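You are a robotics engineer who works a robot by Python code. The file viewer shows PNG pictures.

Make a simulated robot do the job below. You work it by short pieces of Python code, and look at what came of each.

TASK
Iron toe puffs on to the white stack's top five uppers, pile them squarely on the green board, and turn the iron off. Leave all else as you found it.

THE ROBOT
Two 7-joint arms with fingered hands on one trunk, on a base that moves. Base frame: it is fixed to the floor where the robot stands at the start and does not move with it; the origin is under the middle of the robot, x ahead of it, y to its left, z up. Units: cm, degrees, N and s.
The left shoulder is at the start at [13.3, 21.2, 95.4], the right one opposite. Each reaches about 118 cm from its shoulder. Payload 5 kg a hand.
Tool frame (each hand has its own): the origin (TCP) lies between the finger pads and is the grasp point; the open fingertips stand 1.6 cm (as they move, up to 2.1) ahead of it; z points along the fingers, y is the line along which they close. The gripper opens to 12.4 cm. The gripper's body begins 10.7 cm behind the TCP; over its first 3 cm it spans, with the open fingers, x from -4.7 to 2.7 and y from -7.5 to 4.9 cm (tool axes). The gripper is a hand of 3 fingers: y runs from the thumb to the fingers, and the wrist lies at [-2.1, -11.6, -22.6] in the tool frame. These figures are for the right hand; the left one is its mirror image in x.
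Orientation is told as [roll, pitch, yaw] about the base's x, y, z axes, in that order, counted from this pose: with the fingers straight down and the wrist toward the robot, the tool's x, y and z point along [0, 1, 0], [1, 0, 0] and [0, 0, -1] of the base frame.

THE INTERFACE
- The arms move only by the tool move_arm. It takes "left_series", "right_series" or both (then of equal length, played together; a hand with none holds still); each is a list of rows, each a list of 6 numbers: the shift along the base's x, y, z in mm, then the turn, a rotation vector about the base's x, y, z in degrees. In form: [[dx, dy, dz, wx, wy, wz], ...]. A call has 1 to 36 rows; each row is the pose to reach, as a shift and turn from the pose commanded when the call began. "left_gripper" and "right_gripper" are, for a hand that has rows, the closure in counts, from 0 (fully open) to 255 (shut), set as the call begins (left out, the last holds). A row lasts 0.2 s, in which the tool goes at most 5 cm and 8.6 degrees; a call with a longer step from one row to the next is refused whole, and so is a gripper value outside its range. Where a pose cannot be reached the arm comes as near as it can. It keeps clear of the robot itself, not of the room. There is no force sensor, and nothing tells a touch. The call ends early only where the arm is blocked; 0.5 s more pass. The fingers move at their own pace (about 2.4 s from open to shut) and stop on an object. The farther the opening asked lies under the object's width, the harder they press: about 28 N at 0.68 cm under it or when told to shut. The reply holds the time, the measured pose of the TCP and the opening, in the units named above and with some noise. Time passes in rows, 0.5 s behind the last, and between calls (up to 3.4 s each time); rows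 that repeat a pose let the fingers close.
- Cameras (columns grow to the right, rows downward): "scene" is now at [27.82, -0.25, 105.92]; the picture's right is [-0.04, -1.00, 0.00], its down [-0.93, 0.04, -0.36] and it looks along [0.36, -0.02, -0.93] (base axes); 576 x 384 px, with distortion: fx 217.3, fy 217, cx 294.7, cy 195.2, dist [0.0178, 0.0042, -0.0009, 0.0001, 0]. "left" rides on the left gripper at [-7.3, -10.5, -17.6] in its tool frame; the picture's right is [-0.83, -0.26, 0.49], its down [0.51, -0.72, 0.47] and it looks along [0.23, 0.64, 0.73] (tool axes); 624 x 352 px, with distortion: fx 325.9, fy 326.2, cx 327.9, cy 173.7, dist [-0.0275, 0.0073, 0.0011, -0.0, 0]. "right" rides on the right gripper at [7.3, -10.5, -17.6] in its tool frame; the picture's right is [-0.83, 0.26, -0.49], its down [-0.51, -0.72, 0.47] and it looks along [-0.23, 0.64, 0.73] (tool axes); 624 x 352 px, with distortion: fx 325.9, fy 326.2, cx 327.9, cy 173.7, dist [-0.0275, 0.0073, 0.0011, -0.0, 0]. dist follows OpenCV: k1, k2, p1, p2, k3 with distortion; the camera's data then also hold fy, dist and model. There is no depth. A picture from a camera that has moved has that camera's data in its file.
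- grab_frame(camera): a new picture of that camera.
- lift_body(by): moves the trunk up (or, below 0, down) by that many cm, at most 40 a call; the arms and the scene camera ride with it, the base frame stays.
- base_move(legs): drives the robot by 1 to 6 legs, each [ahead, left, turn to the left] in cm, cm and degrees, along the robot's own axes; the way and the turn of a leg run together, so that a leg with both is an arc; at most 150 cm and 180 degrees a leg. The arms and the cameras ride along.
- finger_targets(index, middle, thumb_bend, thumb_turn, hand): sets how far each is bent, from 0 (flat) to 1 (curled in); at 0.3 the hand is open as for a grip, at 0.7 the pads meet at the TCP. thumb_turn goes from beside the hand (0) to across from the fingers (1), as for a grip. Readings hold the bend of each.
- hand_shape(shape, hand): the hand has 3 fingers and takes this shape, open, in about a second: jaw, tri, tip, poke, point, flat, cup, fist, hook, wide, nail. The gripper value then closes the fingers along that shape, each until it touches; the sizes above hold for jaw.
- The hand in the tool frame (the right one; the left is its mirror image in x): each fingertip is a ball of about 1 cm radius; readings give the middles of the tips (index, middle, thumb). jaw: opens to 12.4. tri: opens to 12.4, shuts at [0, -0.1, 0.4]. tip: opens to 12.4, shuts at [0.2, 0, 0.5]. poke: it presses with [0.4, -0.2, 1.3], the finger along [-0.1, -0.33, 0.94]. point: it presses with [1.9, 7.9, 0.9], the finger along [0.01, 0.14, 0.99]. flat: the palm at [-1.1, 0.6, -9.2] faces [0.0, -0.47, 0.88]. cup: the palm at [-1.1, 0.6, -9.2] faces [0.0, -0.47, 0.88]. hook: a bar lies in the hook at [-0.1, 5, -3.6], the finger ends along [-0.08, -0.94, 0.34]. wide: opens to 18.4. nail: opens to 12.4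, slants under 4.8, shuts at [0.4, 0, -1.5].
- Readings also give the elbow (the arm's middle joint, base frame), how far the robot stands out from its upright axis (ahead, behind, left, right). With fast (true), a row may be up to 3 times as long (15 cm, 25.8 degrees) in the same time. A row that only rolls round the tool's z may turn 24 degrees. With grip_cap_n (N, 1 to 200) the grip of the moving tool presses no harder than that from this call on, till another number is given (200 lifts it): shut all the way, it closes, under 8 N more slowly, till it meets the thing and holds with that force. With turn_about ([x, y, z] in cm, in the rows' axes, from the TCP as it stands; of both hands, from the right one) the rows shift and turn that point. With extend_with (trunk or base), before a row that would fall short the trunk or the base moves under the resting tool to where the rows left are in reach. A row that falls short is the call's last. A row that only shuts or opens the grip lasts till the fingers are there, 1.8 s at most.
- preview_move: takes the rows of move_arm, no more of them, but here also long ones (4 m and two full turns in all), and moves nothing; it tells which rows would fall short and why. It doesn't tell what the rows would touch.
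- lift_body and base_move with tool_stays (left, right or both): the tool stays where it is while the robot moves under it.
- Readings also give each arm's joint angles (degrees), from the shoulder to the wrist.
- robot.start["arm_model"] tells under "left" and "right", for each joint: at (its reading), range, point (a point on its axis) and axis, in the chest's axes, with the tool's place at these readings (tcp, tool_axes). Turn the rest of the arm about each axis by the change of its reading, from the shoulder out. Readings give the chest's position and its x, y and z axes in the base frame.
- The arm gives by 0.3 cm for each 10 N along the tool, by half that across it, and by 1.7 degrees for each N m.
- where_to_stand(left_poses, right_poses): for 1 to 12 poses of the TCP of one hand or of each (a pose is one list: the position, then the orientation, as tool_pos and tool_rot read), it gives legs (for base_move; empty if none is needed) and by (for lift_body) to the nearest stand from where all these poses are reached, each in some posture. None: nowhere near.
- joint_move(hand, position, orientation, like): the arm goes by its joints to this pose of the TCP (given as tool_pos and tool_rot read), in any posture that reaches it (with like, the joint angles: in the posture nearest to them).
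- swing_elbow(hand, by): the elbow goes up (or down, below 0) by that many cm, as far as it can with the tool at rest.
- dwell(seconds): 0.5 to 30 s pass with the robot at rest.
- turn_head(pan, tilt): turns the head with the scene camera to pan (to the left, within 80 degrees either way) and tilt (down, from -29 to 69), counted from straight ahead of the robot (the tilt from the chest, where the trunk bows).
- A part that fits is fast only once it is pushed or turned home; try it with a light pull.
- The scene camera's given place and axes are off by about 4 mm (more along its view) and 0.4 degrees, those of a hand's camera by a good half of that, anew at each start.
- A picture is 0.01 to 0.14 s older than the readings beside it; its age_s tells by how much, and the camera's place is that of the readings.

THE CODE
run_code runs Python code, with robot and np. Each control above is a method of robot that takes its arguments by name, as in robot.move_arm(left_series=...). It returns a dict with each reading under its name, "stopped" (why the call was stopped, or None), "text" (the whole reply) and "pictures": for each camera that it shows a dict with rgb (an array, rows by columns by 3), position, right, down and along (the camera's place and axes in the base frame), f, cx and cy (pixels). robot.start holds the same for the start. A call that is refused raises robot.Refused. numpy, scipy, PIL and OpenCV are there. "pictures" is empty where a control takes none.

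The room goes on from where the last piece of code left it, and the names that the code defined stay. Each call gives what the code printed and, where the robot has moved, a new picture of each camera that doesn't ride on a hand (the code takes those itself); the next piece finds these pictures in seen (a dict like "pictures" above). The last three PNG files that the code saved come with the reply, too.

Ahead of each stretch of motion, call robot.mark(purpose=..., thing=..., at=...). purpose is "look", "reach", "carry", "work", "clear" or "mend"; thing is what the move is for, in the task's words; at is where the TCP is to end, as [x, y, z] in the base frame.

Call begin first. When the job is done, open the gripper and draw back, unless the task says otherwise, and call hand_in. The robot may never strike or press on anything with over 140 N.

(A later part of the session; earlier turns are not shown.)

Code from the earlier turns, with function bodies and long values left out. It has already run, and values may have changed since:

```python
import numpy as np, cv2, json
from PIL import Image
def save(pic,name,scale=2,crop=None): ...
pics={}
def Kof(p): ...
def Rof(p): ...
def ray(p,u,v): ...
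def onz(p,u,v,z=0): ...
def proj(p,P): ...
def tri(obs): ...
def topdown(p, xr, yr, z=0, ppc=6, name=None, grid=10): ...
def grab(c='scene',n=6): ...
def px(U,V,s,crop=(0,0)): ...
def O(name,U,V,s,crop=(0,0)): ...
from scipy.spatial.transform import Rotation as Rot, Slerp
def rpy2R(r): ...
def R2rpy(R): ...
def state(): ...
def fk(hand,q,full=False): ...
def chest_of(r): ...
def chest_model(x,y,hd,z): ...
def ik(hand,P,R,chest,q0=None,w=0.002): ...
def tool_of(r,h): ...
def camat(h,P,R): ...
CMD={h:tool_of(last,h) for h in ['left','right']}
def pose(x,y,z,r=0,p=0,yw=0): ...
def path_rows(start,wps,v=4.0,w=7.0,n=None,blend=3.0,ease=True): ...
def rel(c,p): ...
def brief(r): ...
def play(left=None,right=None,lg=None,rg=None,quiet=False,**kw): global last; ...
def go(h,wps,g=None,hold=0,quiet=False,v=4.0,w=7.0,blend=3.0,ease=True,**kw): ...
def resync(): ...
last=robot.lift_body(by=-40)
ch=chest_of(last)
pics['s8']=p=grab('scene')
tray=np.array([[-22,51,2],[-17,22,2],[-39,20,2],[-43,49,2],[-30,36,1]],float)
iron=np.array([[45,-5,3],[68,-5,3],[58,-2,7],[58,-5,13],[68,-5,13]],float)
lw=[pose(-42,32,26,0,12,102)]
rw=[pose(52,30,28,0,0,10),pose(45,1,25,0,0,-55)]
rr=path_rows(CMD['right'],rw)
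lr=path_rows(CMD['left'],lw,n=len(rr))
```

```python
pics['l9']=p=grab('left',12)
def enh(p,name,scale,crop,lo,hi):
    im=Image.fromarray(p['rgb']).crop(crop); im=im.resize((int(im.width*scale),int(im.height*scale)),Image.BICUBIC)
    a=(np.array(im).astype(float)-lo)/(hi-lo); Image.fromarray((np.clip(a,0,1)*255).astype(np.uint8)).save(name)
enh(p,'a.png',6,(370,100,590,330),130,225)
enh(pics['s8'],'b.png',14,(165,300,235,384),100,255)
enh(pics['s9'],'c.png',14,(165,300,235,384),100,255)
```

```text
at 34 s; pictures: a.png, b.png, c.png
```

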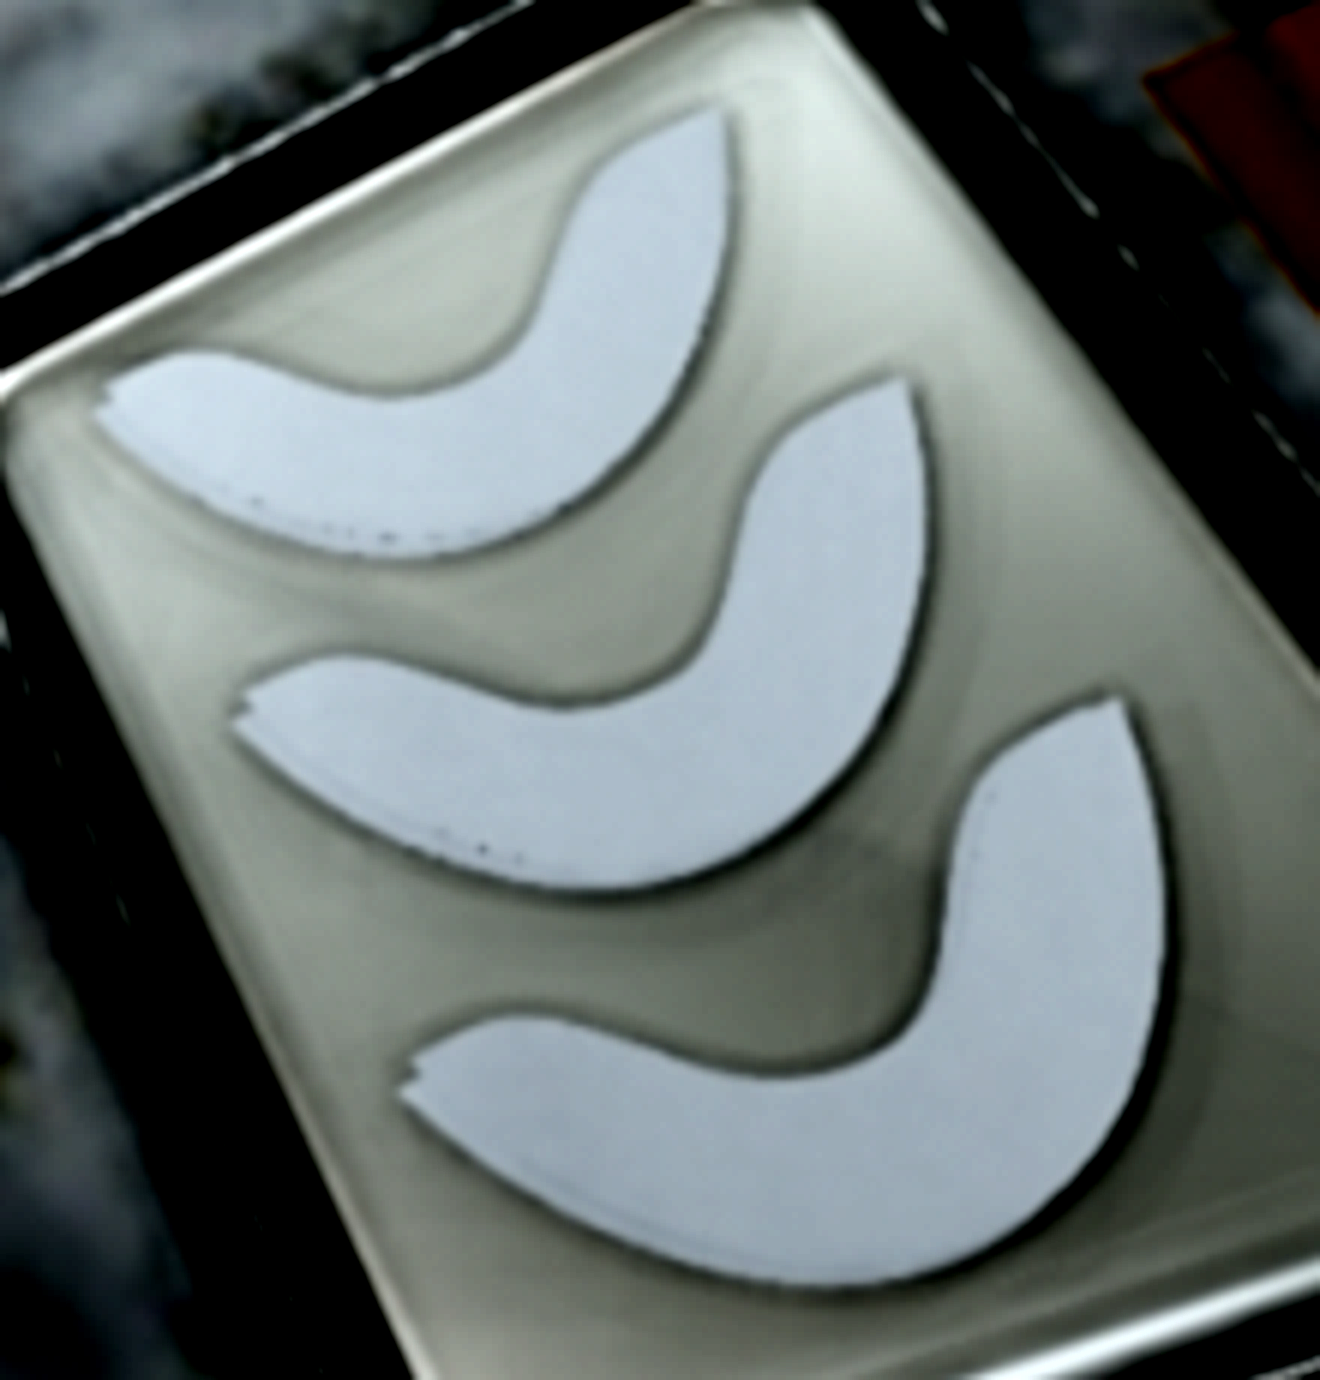

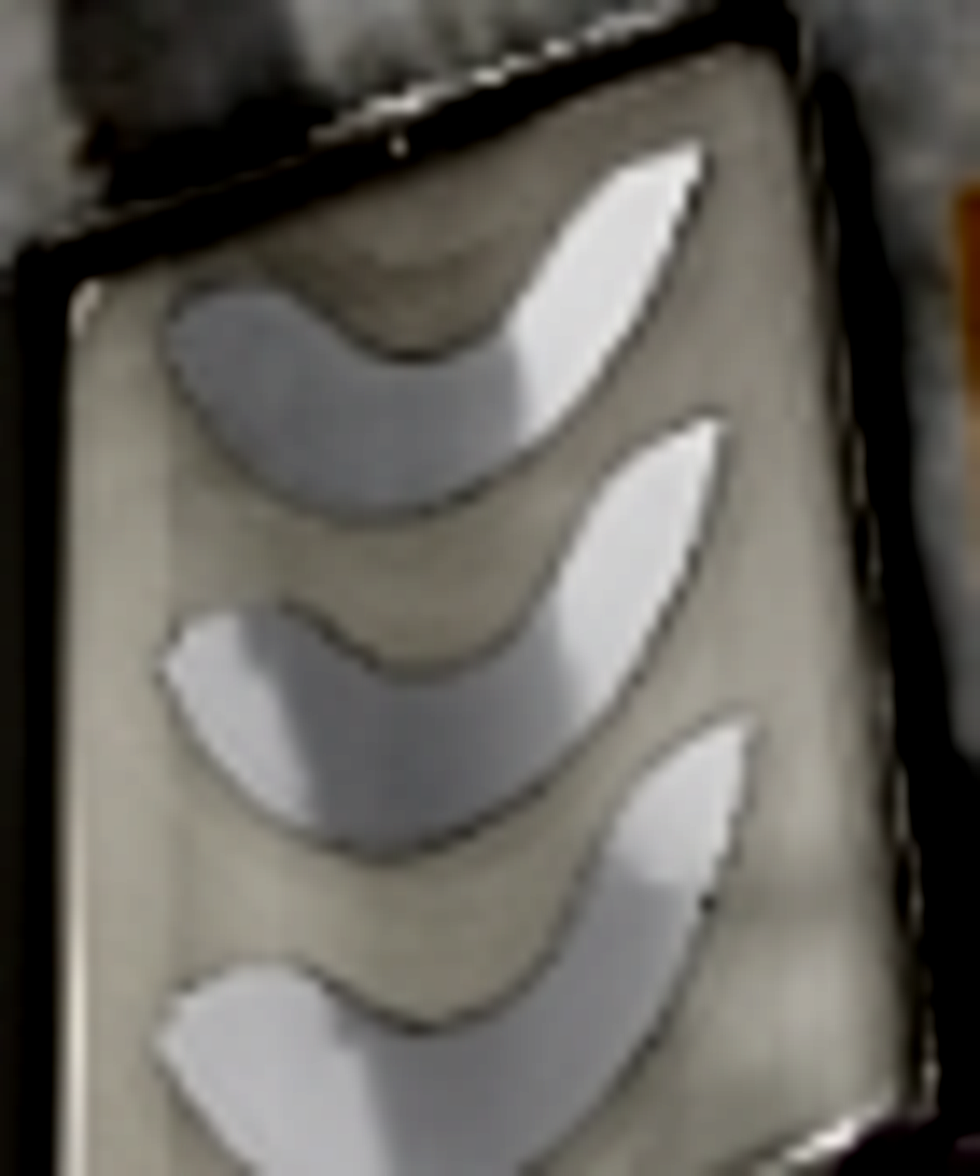

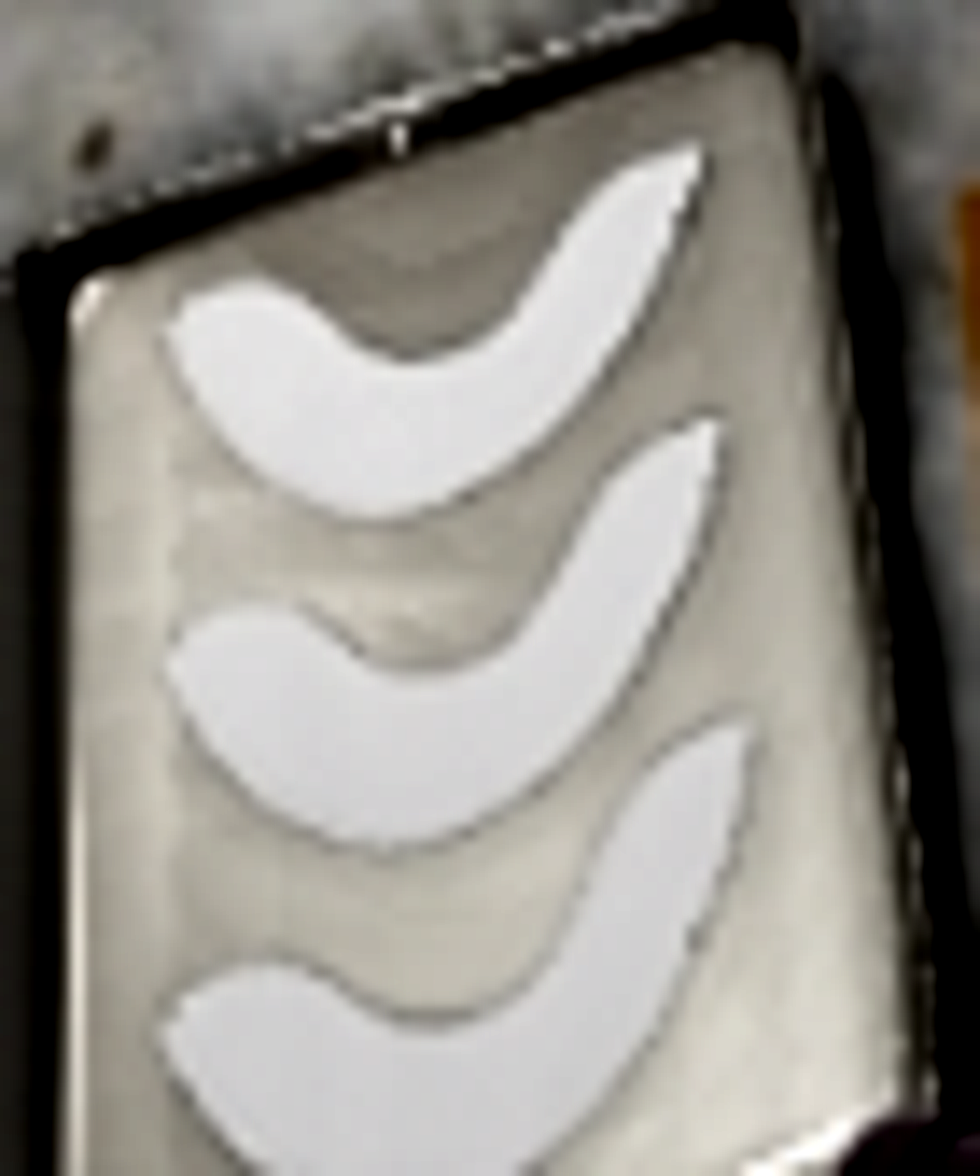

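```python
c0=(275,185);c1=(335,325);c6=(365,340);cr=(150,110)
print('tip',tri([O('r9',705,700,2.5),O('s0',470,910,16,c0),O('s6',228,437,14,c6)]))
print('tile -x+y',tri([O('r9',577,836,2.5),O('s0',222,998,16,c0),O('s6',84,210,14,c6),O('s1',48,490,12,c1)]))
print('tile -x-y',tri([O('r9',819,673,2.5),O('s0',728,985,16,c0)]))
print('tile +x+y',tri([O('r9',358,378,2.5),O('s0',200,212,16,c0),O('s6',660,95,14,c6),O('s1',600,52,12,c1)]))
print('3dots',tri([O('r9',594,455,7,cr),O('s6',595,343,14,c6),O('s1',612,378,12,c1)]))
print('cord root',tri([O('r9',566,255,2.5),O('s0',418,152,16,c0),O('s6',835,338,14,c6),O('s1',842,255,12,c1)]))
print('red rear corner',tri([O('r9',230,355,7,cr),O('s0',303,292,16,c0),O('s6',662,210,14,c6),O('s1',635,192,12,c1)]))
p=pics['r9']
for z in [5,6,7,8]:
    print(z,[onz(p,*px(U,V,7,cr),z)[:2] for U,V in [(700,494),(594,455),(622,372),(722,605)]])
topdown(p,(40,75),(-22,10),6.5,30,'a.png',grid=2)
cl=(370,100); cs=(165,300)
print('puff tips')
for a,b in [((722,103),(702,145)),((905,375),(718,418)),((1120,697),(748,718)),((100,395),(168,328)),((238,708),(163,665)),((405,1080),(158,1040))]:
    print(tri([O('l9',*a,6,cl),O('s9',*b,14,cs)]))
topdown(pics['l9'],(-45,-12),(15,55),0.5,30,'b.png',grid=2)
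```

```text
tip (array([44.66, -5.09,  4.28]), [array([ 1.7, -3. ]), array([-0.4, -1.1]), array([-1.6, -0.2])])
tile -x+y (array([42.7 ,  2.18,  1.92]), [array([ 3.9, -5.1]), array([-0.3, -0.9]), array([-1.4, -0.5]), array([-0.3, -0.5])])
tile -x-y (array([ 42.11, -12.85,   1.69]), [array([0.1, 0.6]), array([ 0. , -0.2])])
tile +x+y (array([66.98,  1.91,  2.36]), [array([3.1, 1.3]), array([ 0. , -0.3]), array([-0.9, -0.7]), array([ 0.9, -0.4])])
3dots (array([58.4 , -4.33,  8.09]), [array([-0.8, -2.6]), array([-0.9, -0.5]), array([0.5, 0.6])])
cord root (array([64.41, -4.77, 14.06]), [array([ 0.5, -0.5]), array([ 0.4, -0.9]), array([-1.3, -0.8]), array([0.1, 0.4])])
red rear corner (array([64.12, -1.4 ,  3.7 ]), [array([ 0.7, -2. ]), array([ 0.3, -1.2]), array([-1.9, -0.5]), array([ 0., -0.])])
5 [array([57.76, -7.4 ]), array([59.21, -5.88]), array([60.64, -7.27]), array([55.55, -6.62])]
6 [array([57.42, -6.84]), array([58.83, -5.35]), array([60.23, -6.71]), array([55.27, -6.08])]
7 [array([57.07, -6.27]), array([58.45, -4.82]), array([59.81, -6.14]), array([54.98, -5.53])]
8 [array([56.73, -5.7 ]), array([58.07, -4.3 ]), array([59.39, -5.58]), array([54.7 , -4.99])]
puff tips
(array([-25.27,  48.78,  -0.42]), [array([1.7, 1.2]), array([-0.4, -0.5])])
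(array([-24.4 ,  41.19,  -0.29]), [array([1.1, 1.1]), array([-0.2, -0.4])])
(array([-23.38,  33.65,  -0.74]), [array([0.9, 1.2]), array([-0.1, -0.4])])
(array([-40.81,  46.69,   0.41]), [array([2.7, 1.4]), array([-0.8, -0.6])])
(array([-39.95,  38.24,  -0.26]), [array([2.4, 2.2]), array([-0.6, -0.9])])
(array([-39.11,  29.65,  -1.3 ]), [array([1.2, 2.2]), array([-0.1, -0.9])])
at 34 s; pictures: a.png, b.png
```

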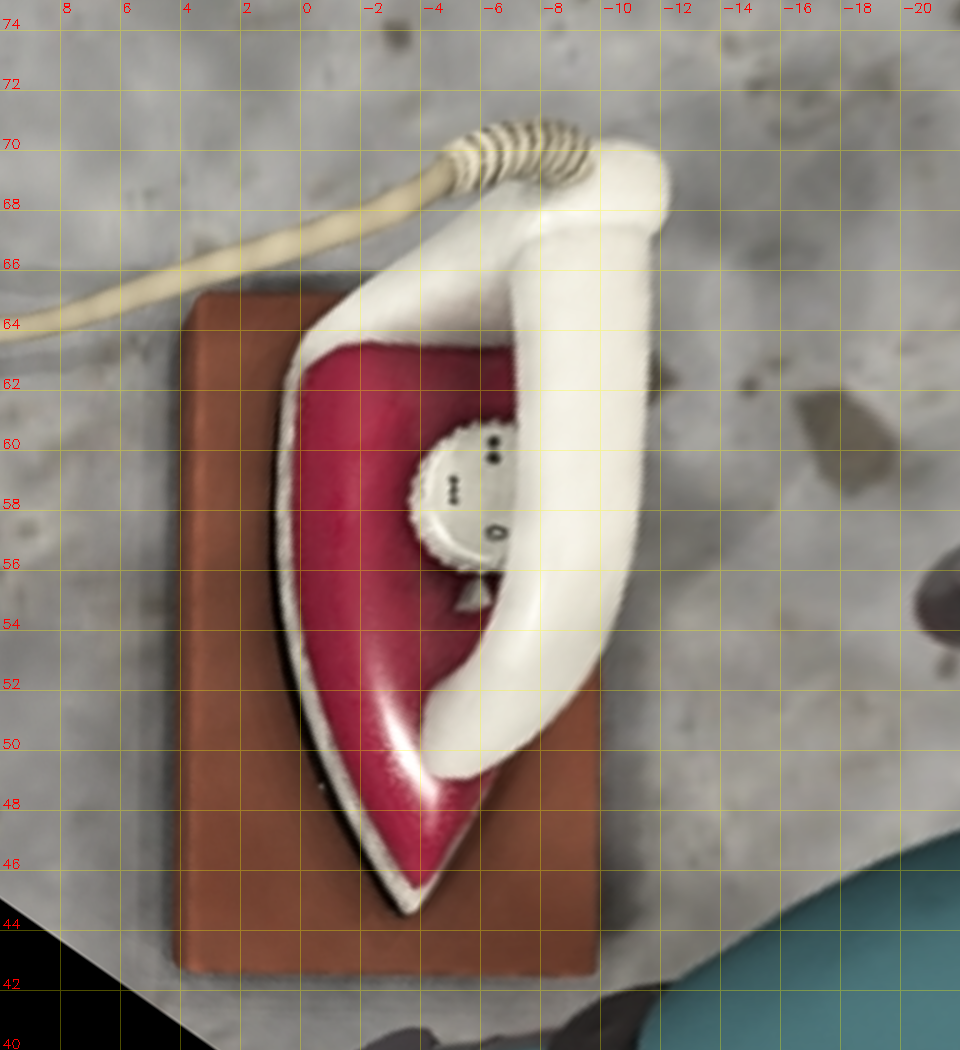

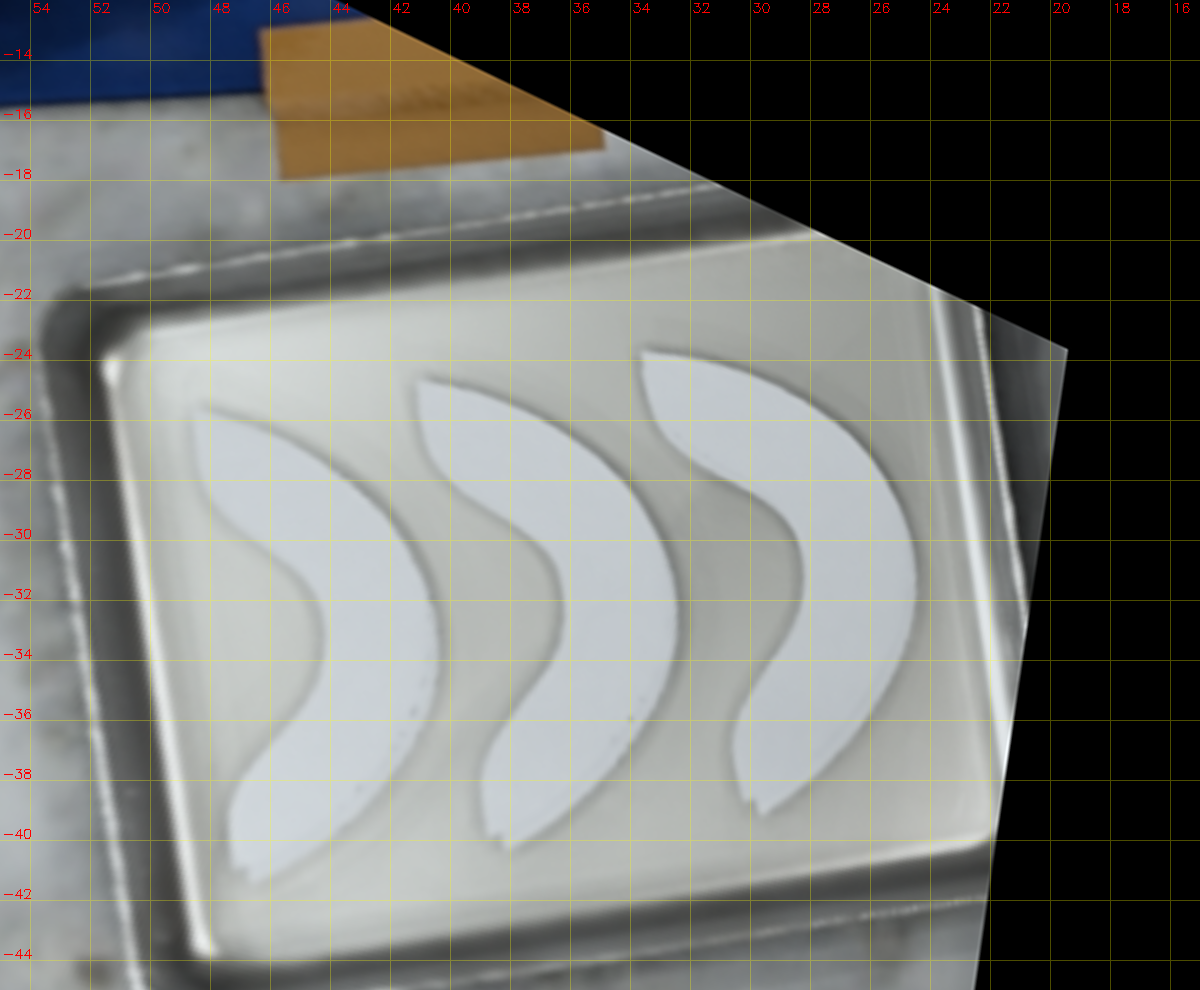

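```python
ch=chest_of(last); q=last['right_joint angles']
for ps in [[50,-3,24,0,0,-10],[54,-5,24,0,0,40],[56,-6,22,0,0,90],[58,-5.6,20,0,0,130],[58,-5.6,8,0,0,135],[58,-5.6,8,0,0,90],[58,-5.6,8,0,0,45]]:
    R=rpy2R(ps[3:]); s=ik('right',ps[:3],R,ch,q); q=s[0]; c=camat('right',ps[:3],R)
    el=ch[1]@fk('right',q,True)[2][3]+ch[0]
    print(ps,np.round(q),round(s[1],1),'elbow',el,np.round(proj(c,[[58.1,-5.6,8],[44.6,-5.2,4],[66,-5.5,14]])).tolist())
wps=[pose(54,-5,24,0,0,40),pose(58,-5.6,20,0,0,130),pose(58,-5.6,8,0,0,135),pose(58,-5.6,8,0,0,45)]
def prev(h,wps):
    rows=path_rows(CMD[h],wps,v=15,w=25,ease=False,blend=0.1)
    return robot.preview_move(**{h+'_series':[rel(CMD[h],p) for p in rows]})['text']
print(prev('right',wps))
```

```text
[50, -3, 24, 0, 0, -10] [-26.  31.   2. 120. -23. -66. 124.] 0.0 elbow [ 38.38 -34.82  77.47] [[288.0, 230.0], [245.0, 359.0], [320.0, 152.0]]
[54, -5, 24, 0, 0, 40] [-38.  46.   4. 111. -54. -33. 127.] 0.0 elbow [ 48.72 -32.91  86.6 ] [[286.0, 281.0], [148.0, 350.0], [365.0, 237.0]]
[56, -6, 22, 0, 0, 90] [-30.  32.  22.  97. -54.  24.  77.] 0.0 elbow [ 39.55 -35.6   80.51] [[277.0, 295.0], [146.0, 241.0], [377.0, 317.0]]
[58, -5.6, 20, 0, 0, 130] [-24.  43.  18.  88. -59.  45.  56.] 0.0 elbow [ 48.53 -30.47  78.85] [[264.0, 286.0], [204.0, 179.0], [339.0, 367.0]]
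[58, -5.6, 8, 0, 0, 135] [ -4.  39.   7.  67. -64.  52.  46.] 0.0 elbow [ 47.02 -24.42  67.81] [[328.0, 246.0], [247.0, 114.0], [466.0, 366.0]]
[58, -5.6, 8, 0, 0, 90] [-10.  28.  16.  73. -53.  31.  66.] 0.0 elbow [ 38.64 -28.83  67.5 ] [[329.0, 245.0], [131.0, 165.0], [494.0, 273.0]]
[58, -5.6, 8, 0, 0, 45] [-12.  21.  16.  82. -37.   0.  81.] 0.0 elbow [ 32.14 -30.75  67.38] [[329.0, 244.0], [78.0, 338.0], [463.0, 181.0]]
right hand would fall short: row 8, 9 (row 8: joint 6, 7 at its end (1 is at the shoulder); short by 1.0 cm and 56.0 degrees; another posture of the arm reaches the last pose; with extend_with the robot looks for a place from which the rows are in reach)
right fingertips at the last pose, as now bent (base frame): [[62.4, 0.0, 7.4], [64.2, -1.7, 7.3], [52.9, -10.8, 7.6]]
at 34 s; pictures: scene
```

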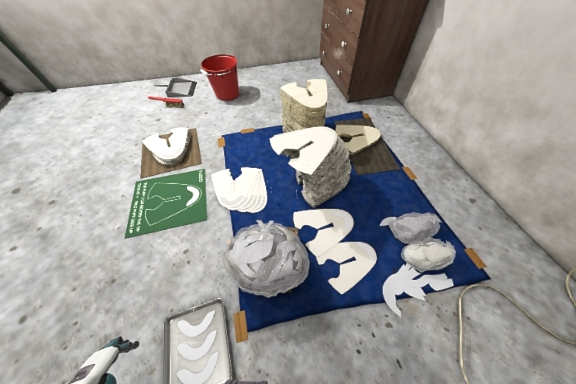

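```python
def prev(h,wps,v=15,w=25):
    rows=path_rows(CMD[h],wps,v=v,w=w,ease=False,blend=0.1)
    t=robot.preview_move(**{h+'_series':[rel(CMD[h],p) for p in rows]})['text']
    return '%d rows: '%len(rows)+t.split('\n')[0]
print(prev('right',[pose(54,-5,24,0,0,40),pose(58,-5.6,20,0,0,130)],w=8))
print(prev('right',[pose(54,-5,24,0,0,40),pose(58,-5.6,20,0,0,90)],w=8))
print(prev('right',[pose(58,-5,20,0,0,0),pose(58,-5.6,18,0,0,60),pose(58,-5.6,18,0,0,130)],w=8))
print(prev('right',[pose(60,10,22,0,0,0),pose(62,15,22,0,0,60),pose(58,-5.6,18,0,0,130)],w=8))
print(prev('right',[pose(58,-5.6,18,0,0,-45),pose(58,-5.6,8,0,0,-45),pose(58,-5.6,8,0,0,-135)],w=8))
print(robot.where_to_stand(right_poses=[[58,-5.6,8,0,0,135],[58,-5.6,8,0,0,90],[58,-5.6,8,0,0,45]]))
```

```text
24 rows: right hand would fall short: row 24 (row 24: joint 6, 7 at its end (1 is at the shoulder); short by 0.2 cm and 86.0 degrees; another posture of the arm reaches the last pose; with extend_with the robot looks for a place from which the rows are in reach)
19 rows: every row is in reach
24 rows: right hand would fall short: row 24 (row 24: joint 6, 7 at its end (1 is at the shoulder); short by 0.1 cm and 80.0 degrees; another posture of the arm reaches the last pose; with extend_with the robot looks for a place from which the rows are in reach)
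24 rows: right hand would fall short: row 24 (row 24: joint 6, 7 at its end (1 is at the shoulder); short by 0.5 cm and 80.0 degrees; another posture of the arm reaches the last pose; with extend_with the robot looks for a place from which the rows are in reach)
14 rows: every row is in reach
{'stopped': None, 'text': 'legs: []\nby: -10.0', 'legs': [], 'by': -10.0, 'pictures': {}}
at 34 s; pictures: scene
```

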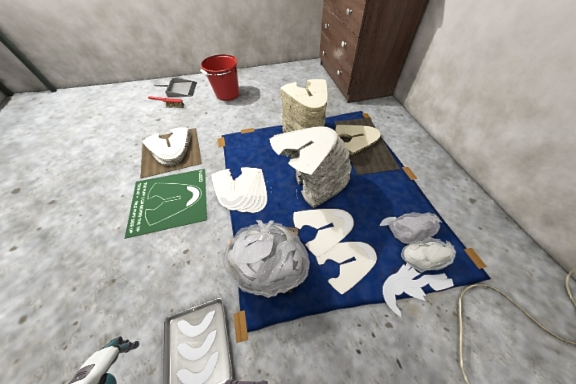

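```python
robot.mark(purpose="reach",thing="iron's dial",at=[57,-5.6,19])
last=robot.hand_shape(shape='tip',hand='right'); print(last['right_fingertips'],last['right_bend'],last['right_gripper_width'])
go('right',[pose(57,-5.2,19,0,0,-70)],g=110)
print(last['right_fingertips'],last['right_bend'])
pics['r10']=grab('right'); save(pics['r10'],'a.png',2.5); save(pics['r10'],'b.png',6,(170,110,400,330))
```

```text
[[0.13, 7.02, 0.32], [-1.31, -0.34, -5.47], [-0.02, -7.22, 0.17]] [0.31, 0.92, 0.3, 0.97] 11.6
left [-42.0, 31.99, 25.81] [-0.1, 11.8, 102.0] w 12.38 q [-18.0, 16.1, 26.3, 120.0, 25.6, -42.5, 17.3] cmd-err [ 0.   -0.01 -0.19]
right [57.02, -5.17, 18.71] [0.2, -0.1, -69.8] w 7.0 q [-5.3, 14.9, 21.9, 107.2, -0.1, -90.4, 133.7] cmd-err [ 0.02  0.03 -0.29]
t 36.5 base [-0.15, 0.15, 74.6] chest [3.05, 11.46, 96.77] stopped None
[[-0.01, 4.53, 0.49], [-1.31, -0.38, -5.68], [0.03, -4.66, 0.44]] [0.47, 0.93, 0.47, 1.0]
at 37 s; pictures: scene, a.png, b.png
```

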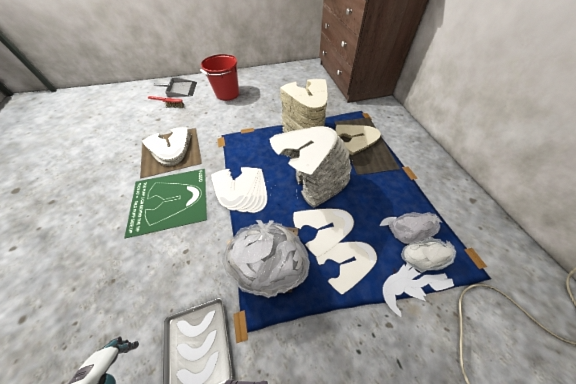

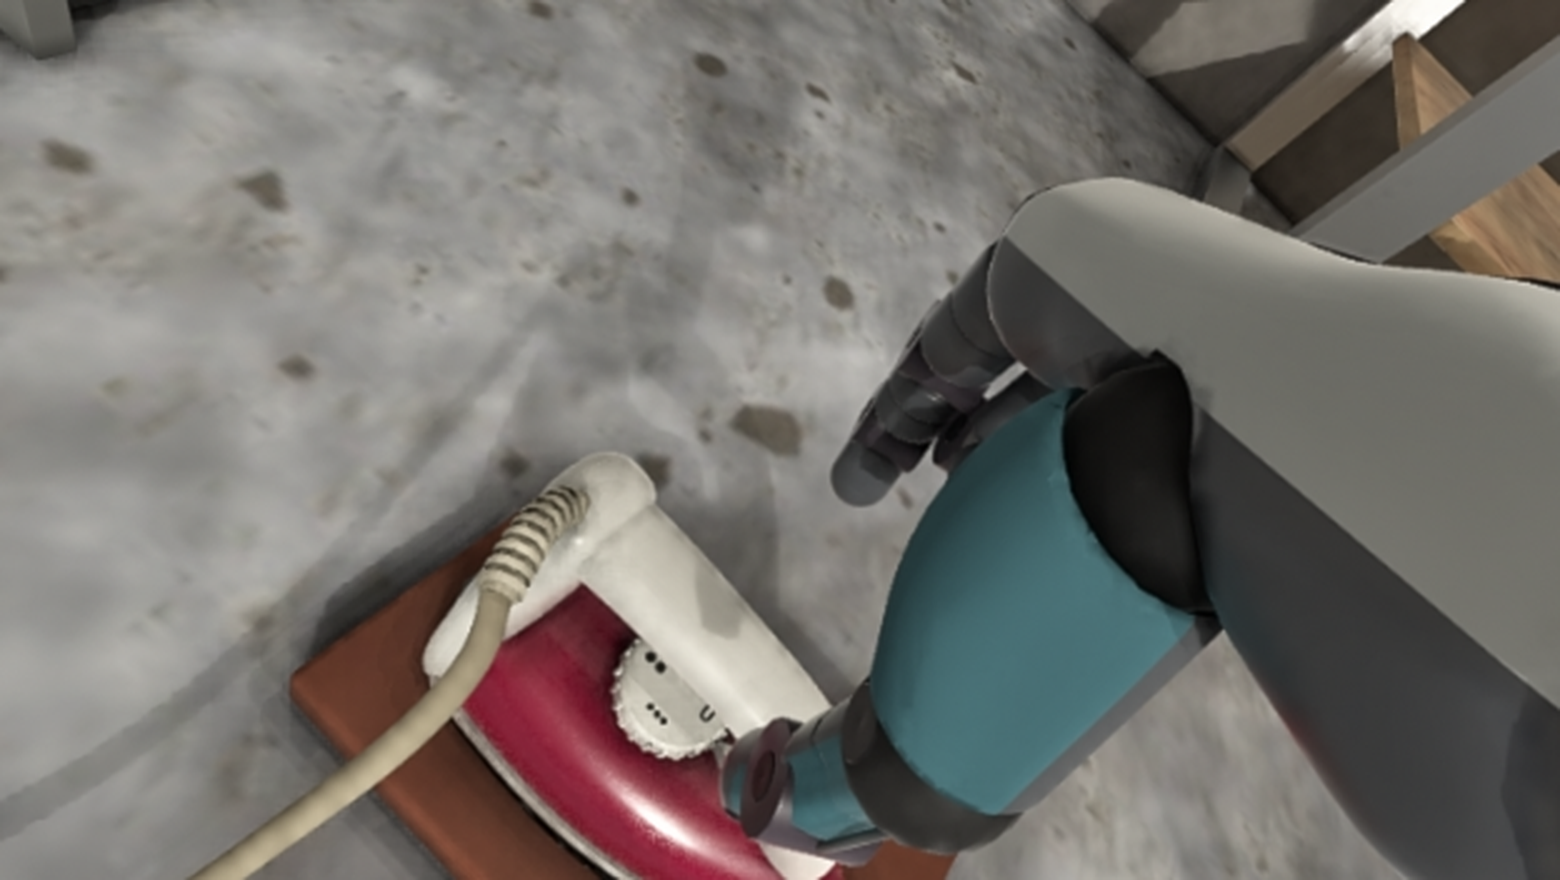

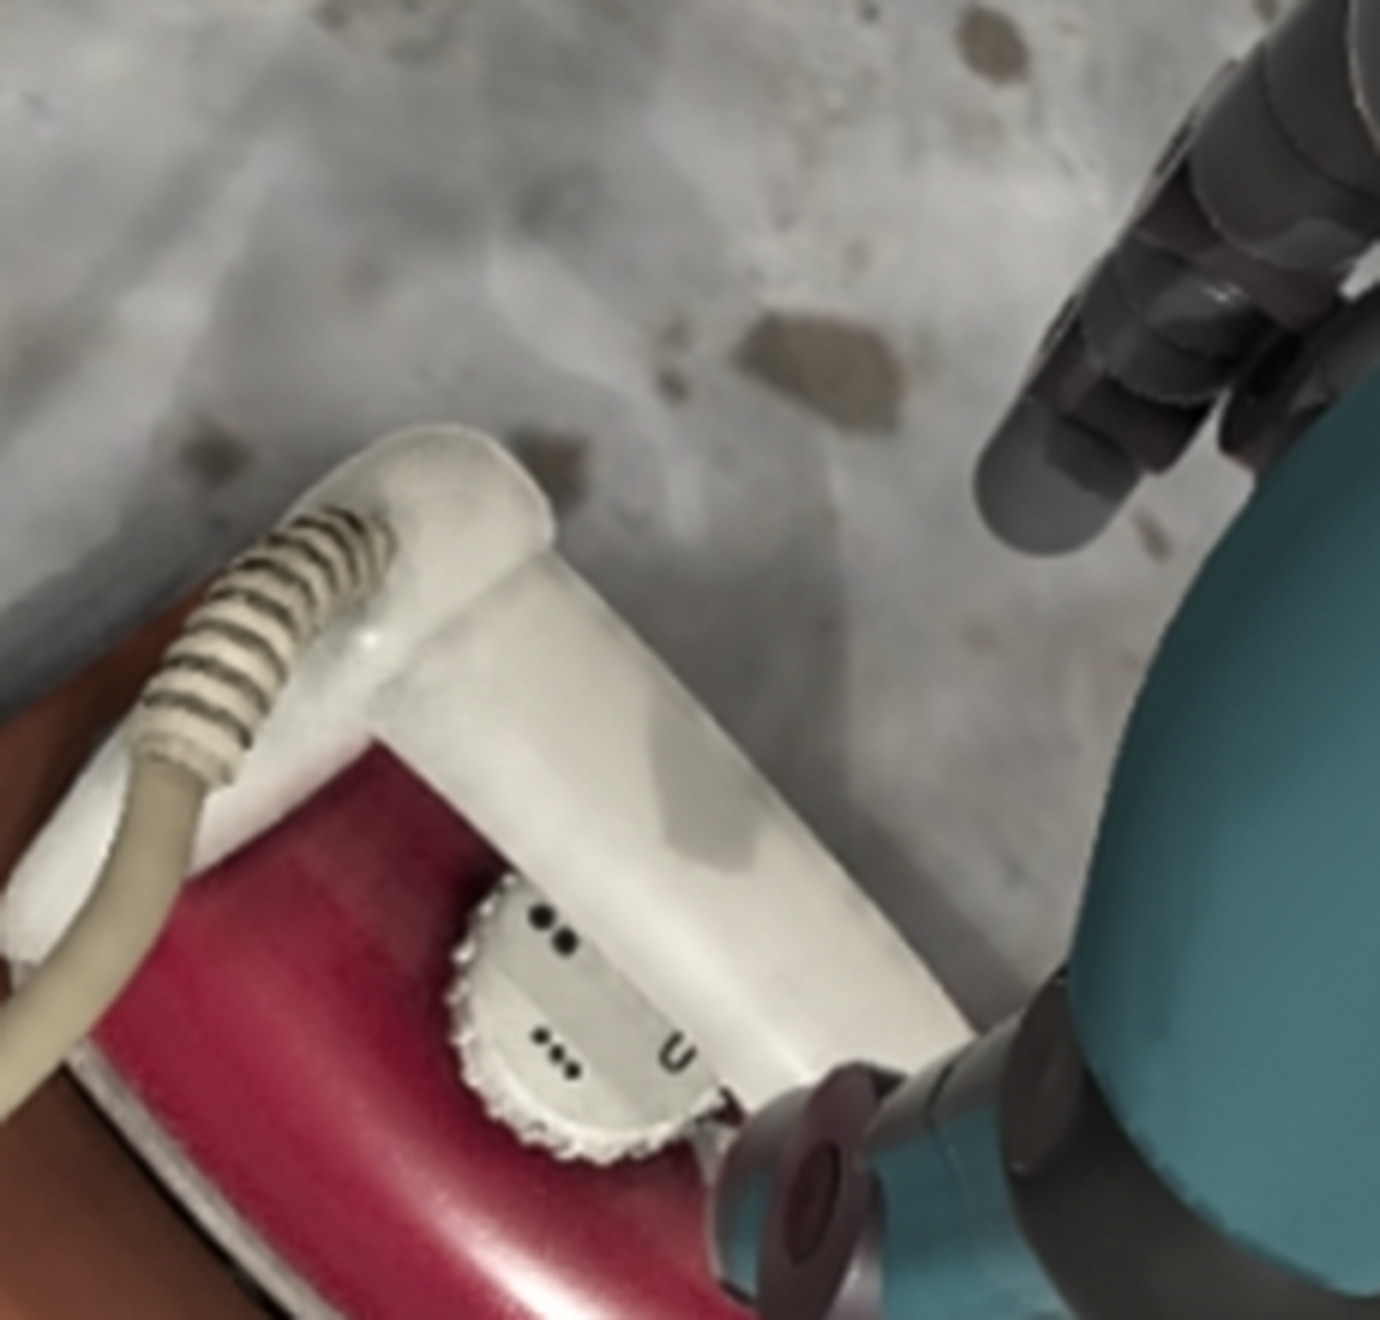

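```python
c10=(170,110)
for nm,a,b in [('dot a',(615,360),(542,915)),('dot b',(629,384),(565,941)),('3a',(585,438),(540,1035)),('3b',(594,455),(556,1053)),('3c',(604,472),(572,1072)),('0',(700,494),(678,1052))]:
    print(nm,tri([O('r9',*a,7,cr),O('r10',*b,6,c10)]))
print('tile',tri([O('r9',356,382,2.5),O('r10',292,688,2.5)]))
print('floor spot',tri([O('r9',760,350,2.5),O('r10',768,428,2.5)]))
print('floor spot',tri([O('r9',851,275,2.5),O('r10',838,292,2.5)]))
print('floor spot',tri([O('r9',421,209,2.5),O('r10',296,367,2.5)]))
print('floor spot',tri([O('r9',432,98,2.5),O('r10',266,190,2.5)]))
print('handle root top',tri([O('r9',618,279,2.5),O('r10',553,545,6,c10)]))
# fingertip check
P,R=tool_of(last,'right'); print('index tip px',proj(pics['r10'],P+R@np.array(last['right_fingertips'][0])),px(1048,485,6,c10))
a=topdown(pics['r9'],(52,66),(-12,0),7.8,50,None,grid=1); b=topdown(pics['r10'],(52,66),(-12,0),7.8,50,None,grid=1)
Image.fromarray(np.hstack([a,b])).save('a.png')
# handle silhouette rays in the y-z plane
for nm,pts in [('r9',[px(660,375,7,cr),px(830,300,7,cr)]),('r10',[px(600,930,6,c10),px(790,800,6,c10)])]:
    for u,v in pts:
        print(nm,[onz(pics[nm],u,v,z) for z in (11,12,13,14)])
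```

```text
dot a (array([59.09, -5.02,  9.3 ]), [array([ 1.3, -0.3]), array([-1.5,  1. ])])
dot b (array([58.59, -5.  ,  9.31]), [array([ 1.2, -0.3]), array([-1.4,  1. ])])
3a (array([57.92, -3.8 ,  9.26]), [array([ 1.2, -0.3]), array([-1.5,  1. ])])
3b (array([57.58, -3.79,  9.26]), [array([ 1.2, -0.3]), array([-1.5,  1. ])])
3c (array([57.24, -3.77,  9.27]), [array([ 1.1, -0.3]), array([-1.4,  0.9])])
0 (array([56.28, -5.1 ,  9.32]), [array([ 1. , -0.3]), array([-1.2,  0.9])])
tile (array([67.04,  2.25,  2.35]), [array([0.9, 0.1]), array([-1.4,  0.5])])
floor spot (array([ 63.05, -23.86,   0.3 ]), [array([ 0.7, -0.3]), array([-0.7,  0.6])])
floor spot (array([ 66.95, -36.64,   0.66]), [array([ 0.7, -0.4]), array([-0.7,  0.7])])
floor spot (array([79.16, -6.53, -0.11]), [array([0.6, 0.1]), array([-0.8,  0.2])])
floor spot (array([ 88.18, -11.19,   0.05]), [array([1.1, 0. ]), array([-1.5,  0.4])])
handle root top (array([62.64, -6.59, 14.01]), [array([ 0.9, -0.2]), array([-1.1,  0.8])])
index tip px [[341.38 196.14]] (344.25, 190.41666666666669)
r9 [array([57.88, -4.47, 11.  ]), array([57.47, -3.89, 12.  ]), array([57.06, -3.3 , 13.  ]), array([56.65, -2.72, 14.  ])]
r9 [array([58.24, -8.13, 11.  ]), array([57.82, -7.43, 12.  ]), array([57.4 , -6.73, 13.  ]), array([56.98, -6.03, 14.  ])]
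r10 [array([58.42, -4.87, 11.  ]), array([58.5, -4.4, 12. ]), array([58.58, -3.93, 13.  ]), array([58.65, -3.47, 14.  ])]
r10 [array([57.68, -8.47, 11.  ]), array([57.79, -7.87, 12.  ]), array([57.89, -7.26, 13.  ]), array([58.  , -6.65, 14.  ])]
at 37 s; pictures: a.png
```

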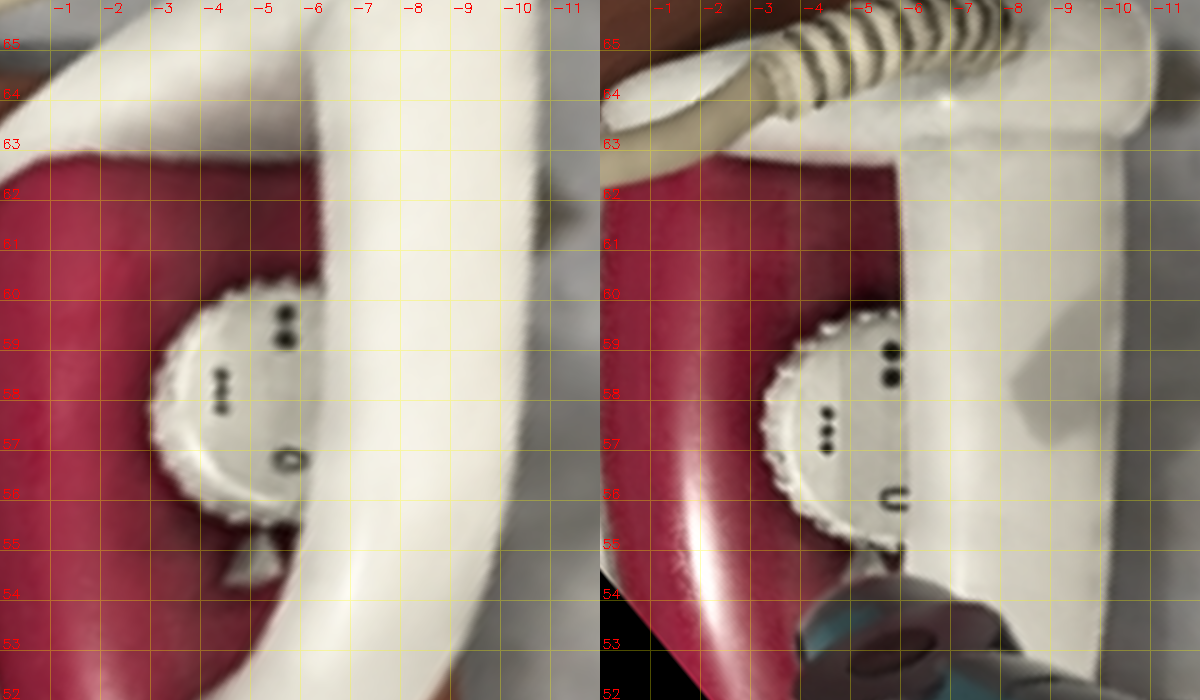

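```python
def intool(h,p,u,v,x=0,r=None):
    P,R=tool_of(r or last,h); o=R.T@(p['position']-P); d=R.T@ray(p,u,v); return o+d*(x-o[0])/d[0]
p=pics['r10']
for nm,U,V,x in [('idx tip',1048,485,0),('idx distal joint',1130,395,0),('idx mid joint',1235,245,0),('idx prox',1310,130,0),('thumb cap',812,1195,1.15),('thumb cap2',1040,1085,1.3)]:
    print(nm,intool('right',p,*px(U,V,6,c10),x))
last=robot.finger_targets(middle=0.1,hand='right'); print(last['right_fingertips'],last['right_bend'],last['right_gripper_width'],last['right_shape'])
pics['r11']=grab('right'); save(pics['r11'],'a.png',2.5)
```

```text
idx tip [0.   4.96 0.25]
idx distal joint [-0.    5.45 -1.44]
idx mid joint [ 0.    6.79 -3.21]
idx prox [ 0.    7.91 -4.4 ]
thumb cap [ 1.15 -5.07 -2.11]
thumb cap2 [ 1.3  -5.   -5.97]
[[0.1, 4.47, 0.44], [-1.44, 1.1, -2.73], [0.03, -4.66, 0.44]] [0.47, 0.78, 0.47, 1.0] 7.59 fingers
at 38 s; pictures: scene, a.png
```

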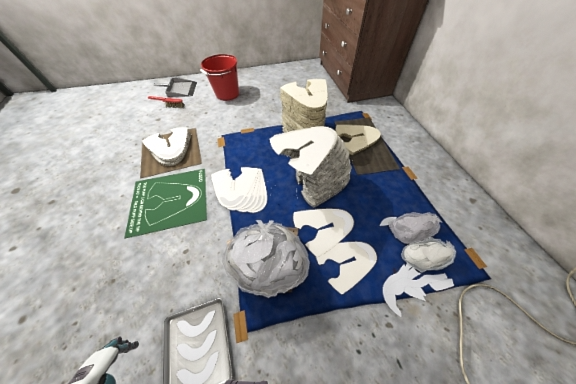

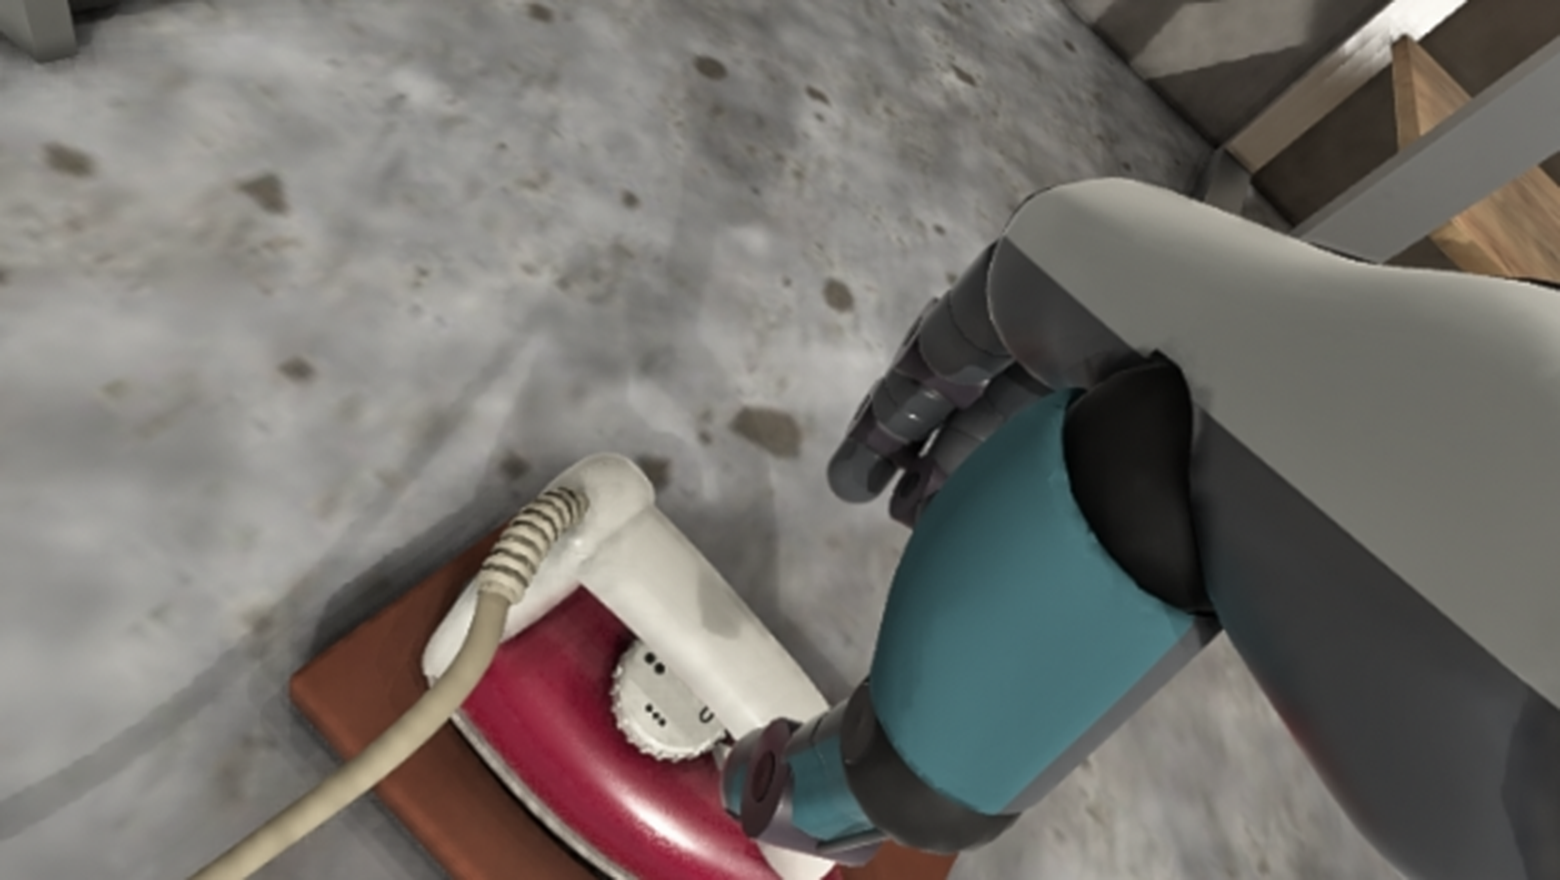

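```python
last=robot.dwell(seconds=0.5); print(last['right_fingertips'],last['right_bend'],last['right_gripper_width'],last['right_shape']); brief(last)
```

```text
[[0.1, 4.47, 0.44], [-1.53, 2.86, -1.64], [0.03, -4.66, 0.44]] [0.46, 0.7, 0.49, 1.0] 7.64 fingers
left [-41.99, 31.99, 25.8] [-0.1, 11.8, 102.0] w 12.38 q [-18.0, 16.1, 26.3, 119.9, 25.6, -42.5, 17.3] cmd-err [ 0.01 -0.01 -0.2 ]
right [56.97, -5.2, 18.73] [0.3, -0.2, -69.8] w 7.64 q [-5.3, 14.8, 21.8, 107.2, -0.3, -90.4, 133.8] cmd-err [-0.03  0.   -0.27]
t 38.3 base [-0.15, 0.15, 74.6] chest [3.05, 11.46, 96.77] stopped None
at 38 s; pictures: scene
```

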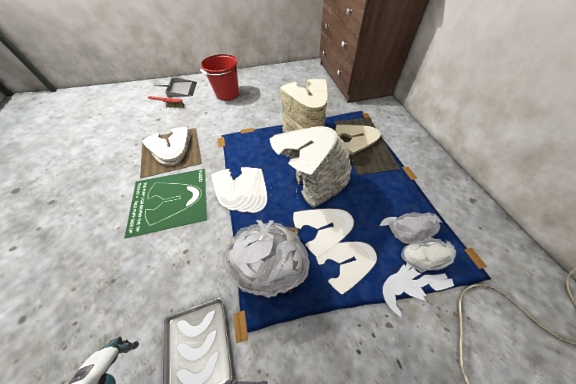

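```python
DC=np.array([57.56,-5.05])
go('right',[pose(DC[0],DC[1],18,0,0,-58)],v=1,w=1.2)
print(last['right_fingertips'],last['right_bend'],last['right_gripper_width'],last['right_shape'])
pics['r12']=grab('right'); save(pics['r12'],'a.png',2.5)
```

```text
left [-41.99, 31.99, 25.8] [-0.1, 11.8, 102.0] w 12.38 q [-18.0, 16.1, 26.3, 119.9, 25.6, -42.5, 17.3] cmd-err [ 0.01 -0.01 -0.2 ]
right [57.57, -5.15, 17.87] [0.1, -0.4, -58.3] w 7.57 q [-7.6, 17.3, 18.4, 106.6, -3.4, -83.8, 129.4] cmd-err [ 0.01 -0.1  -0.13]
t 41.2 base [-0.15, 0.15, 74.6] chest [3.05, 11.46, 96.77] stopped None
[[-0.06, 4.55, 0.5], [-1.48, 10.36, -0.49], [0.03, -4.66, 0.44]] [0.47, 0.15, 0.48, 0.99] 7.57 fingers
at 41 s; pictures: scene, a.png
```

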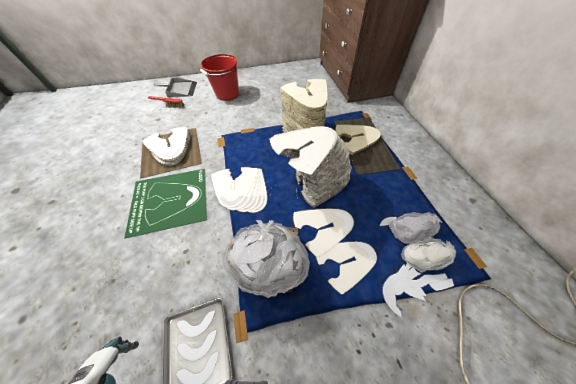

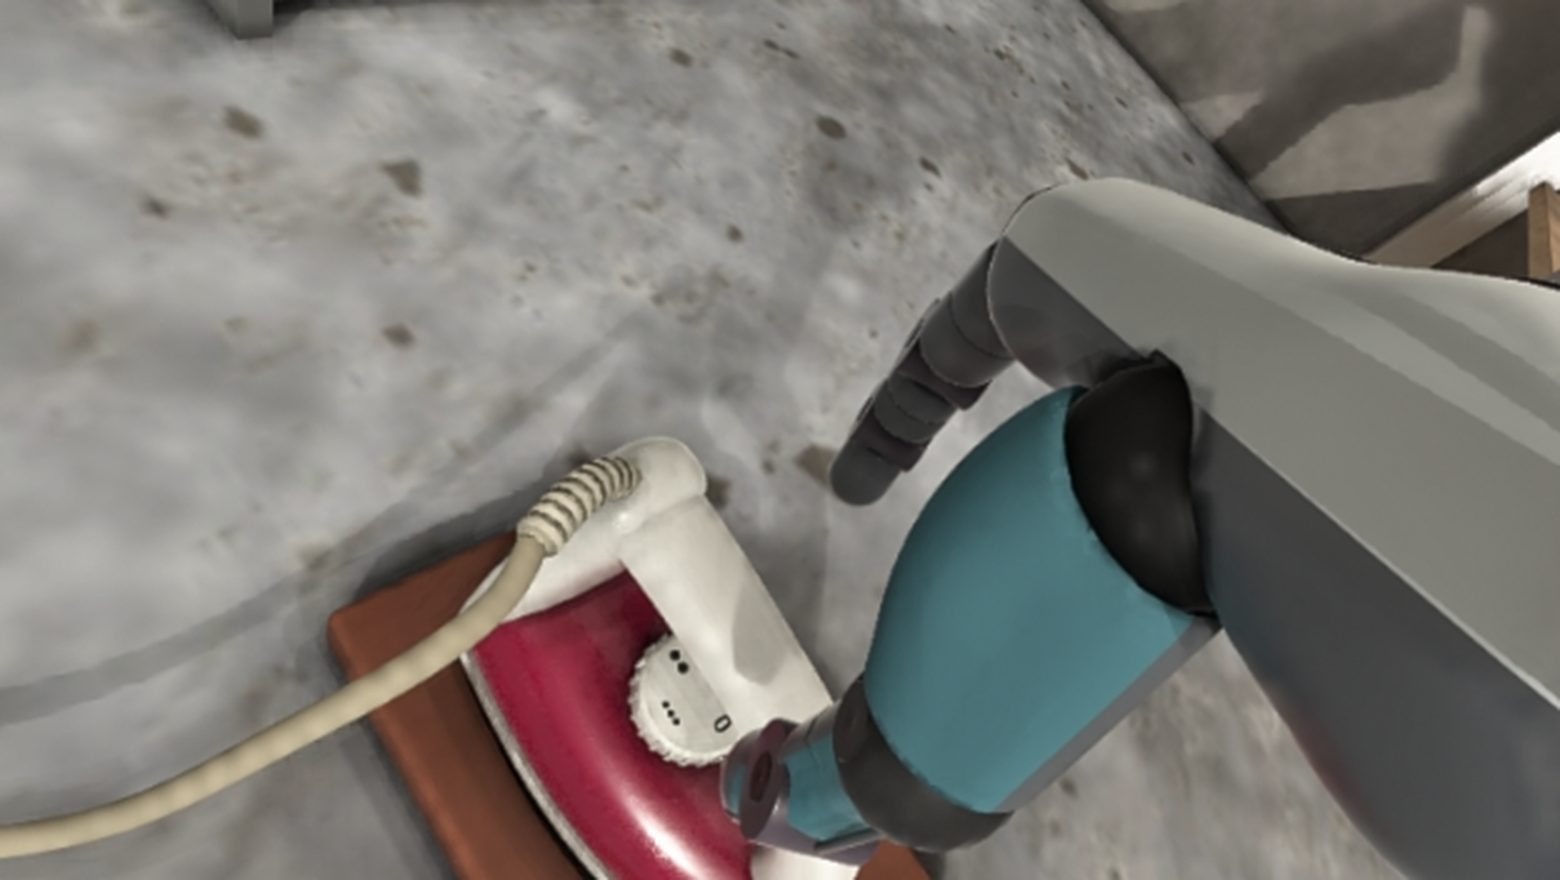

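```python
robot.mark(purpose="reach",thing="iron's dial",at=[57.56,-5.05,9.3])
go('right',[pose(DC[0],DC[1]+0.05,9.4,0,0,-58)],v=2,grip_cap_n=12)
print(last['right_fingertips'],last['right_bend'],last['right_gripper_width'],last['right_shape'])
pics['r13']=grab('right'); save(pics['r13'],'a.png',5,(180,110,430,352))
```

```text
left [-41.99, 31.99, 25.79] [-0.1, 11.8, 102.0] w 12.38 q [-17.9, 16.1, 26.2, 119.8, 25.6, -42.5, 17.3] cmd-err [ 0.01 -0.01 -0.21]
right [57.42, -5.2, 9.41] [0.0, -0.3, -57.8] w 7.57 q [-0.9, 16.9, 14.2, 92.6, -6.5, -75.8, 131.7] cmd-err [-0.14 -0.2   0.01]
t 42.8 base [-0.15, 0.15, 74.6] chest [3.27, 11.34, 96.84] stopped None
[[-0.06, 4.55, 0.5], [-1.5, 11.36, -0.91], [0.03, -4.66, 0.44]] [0.47, 0.1, 0.6, 0.99] 7.57 fingers
at 43 s; pictures: scene, a.png
```

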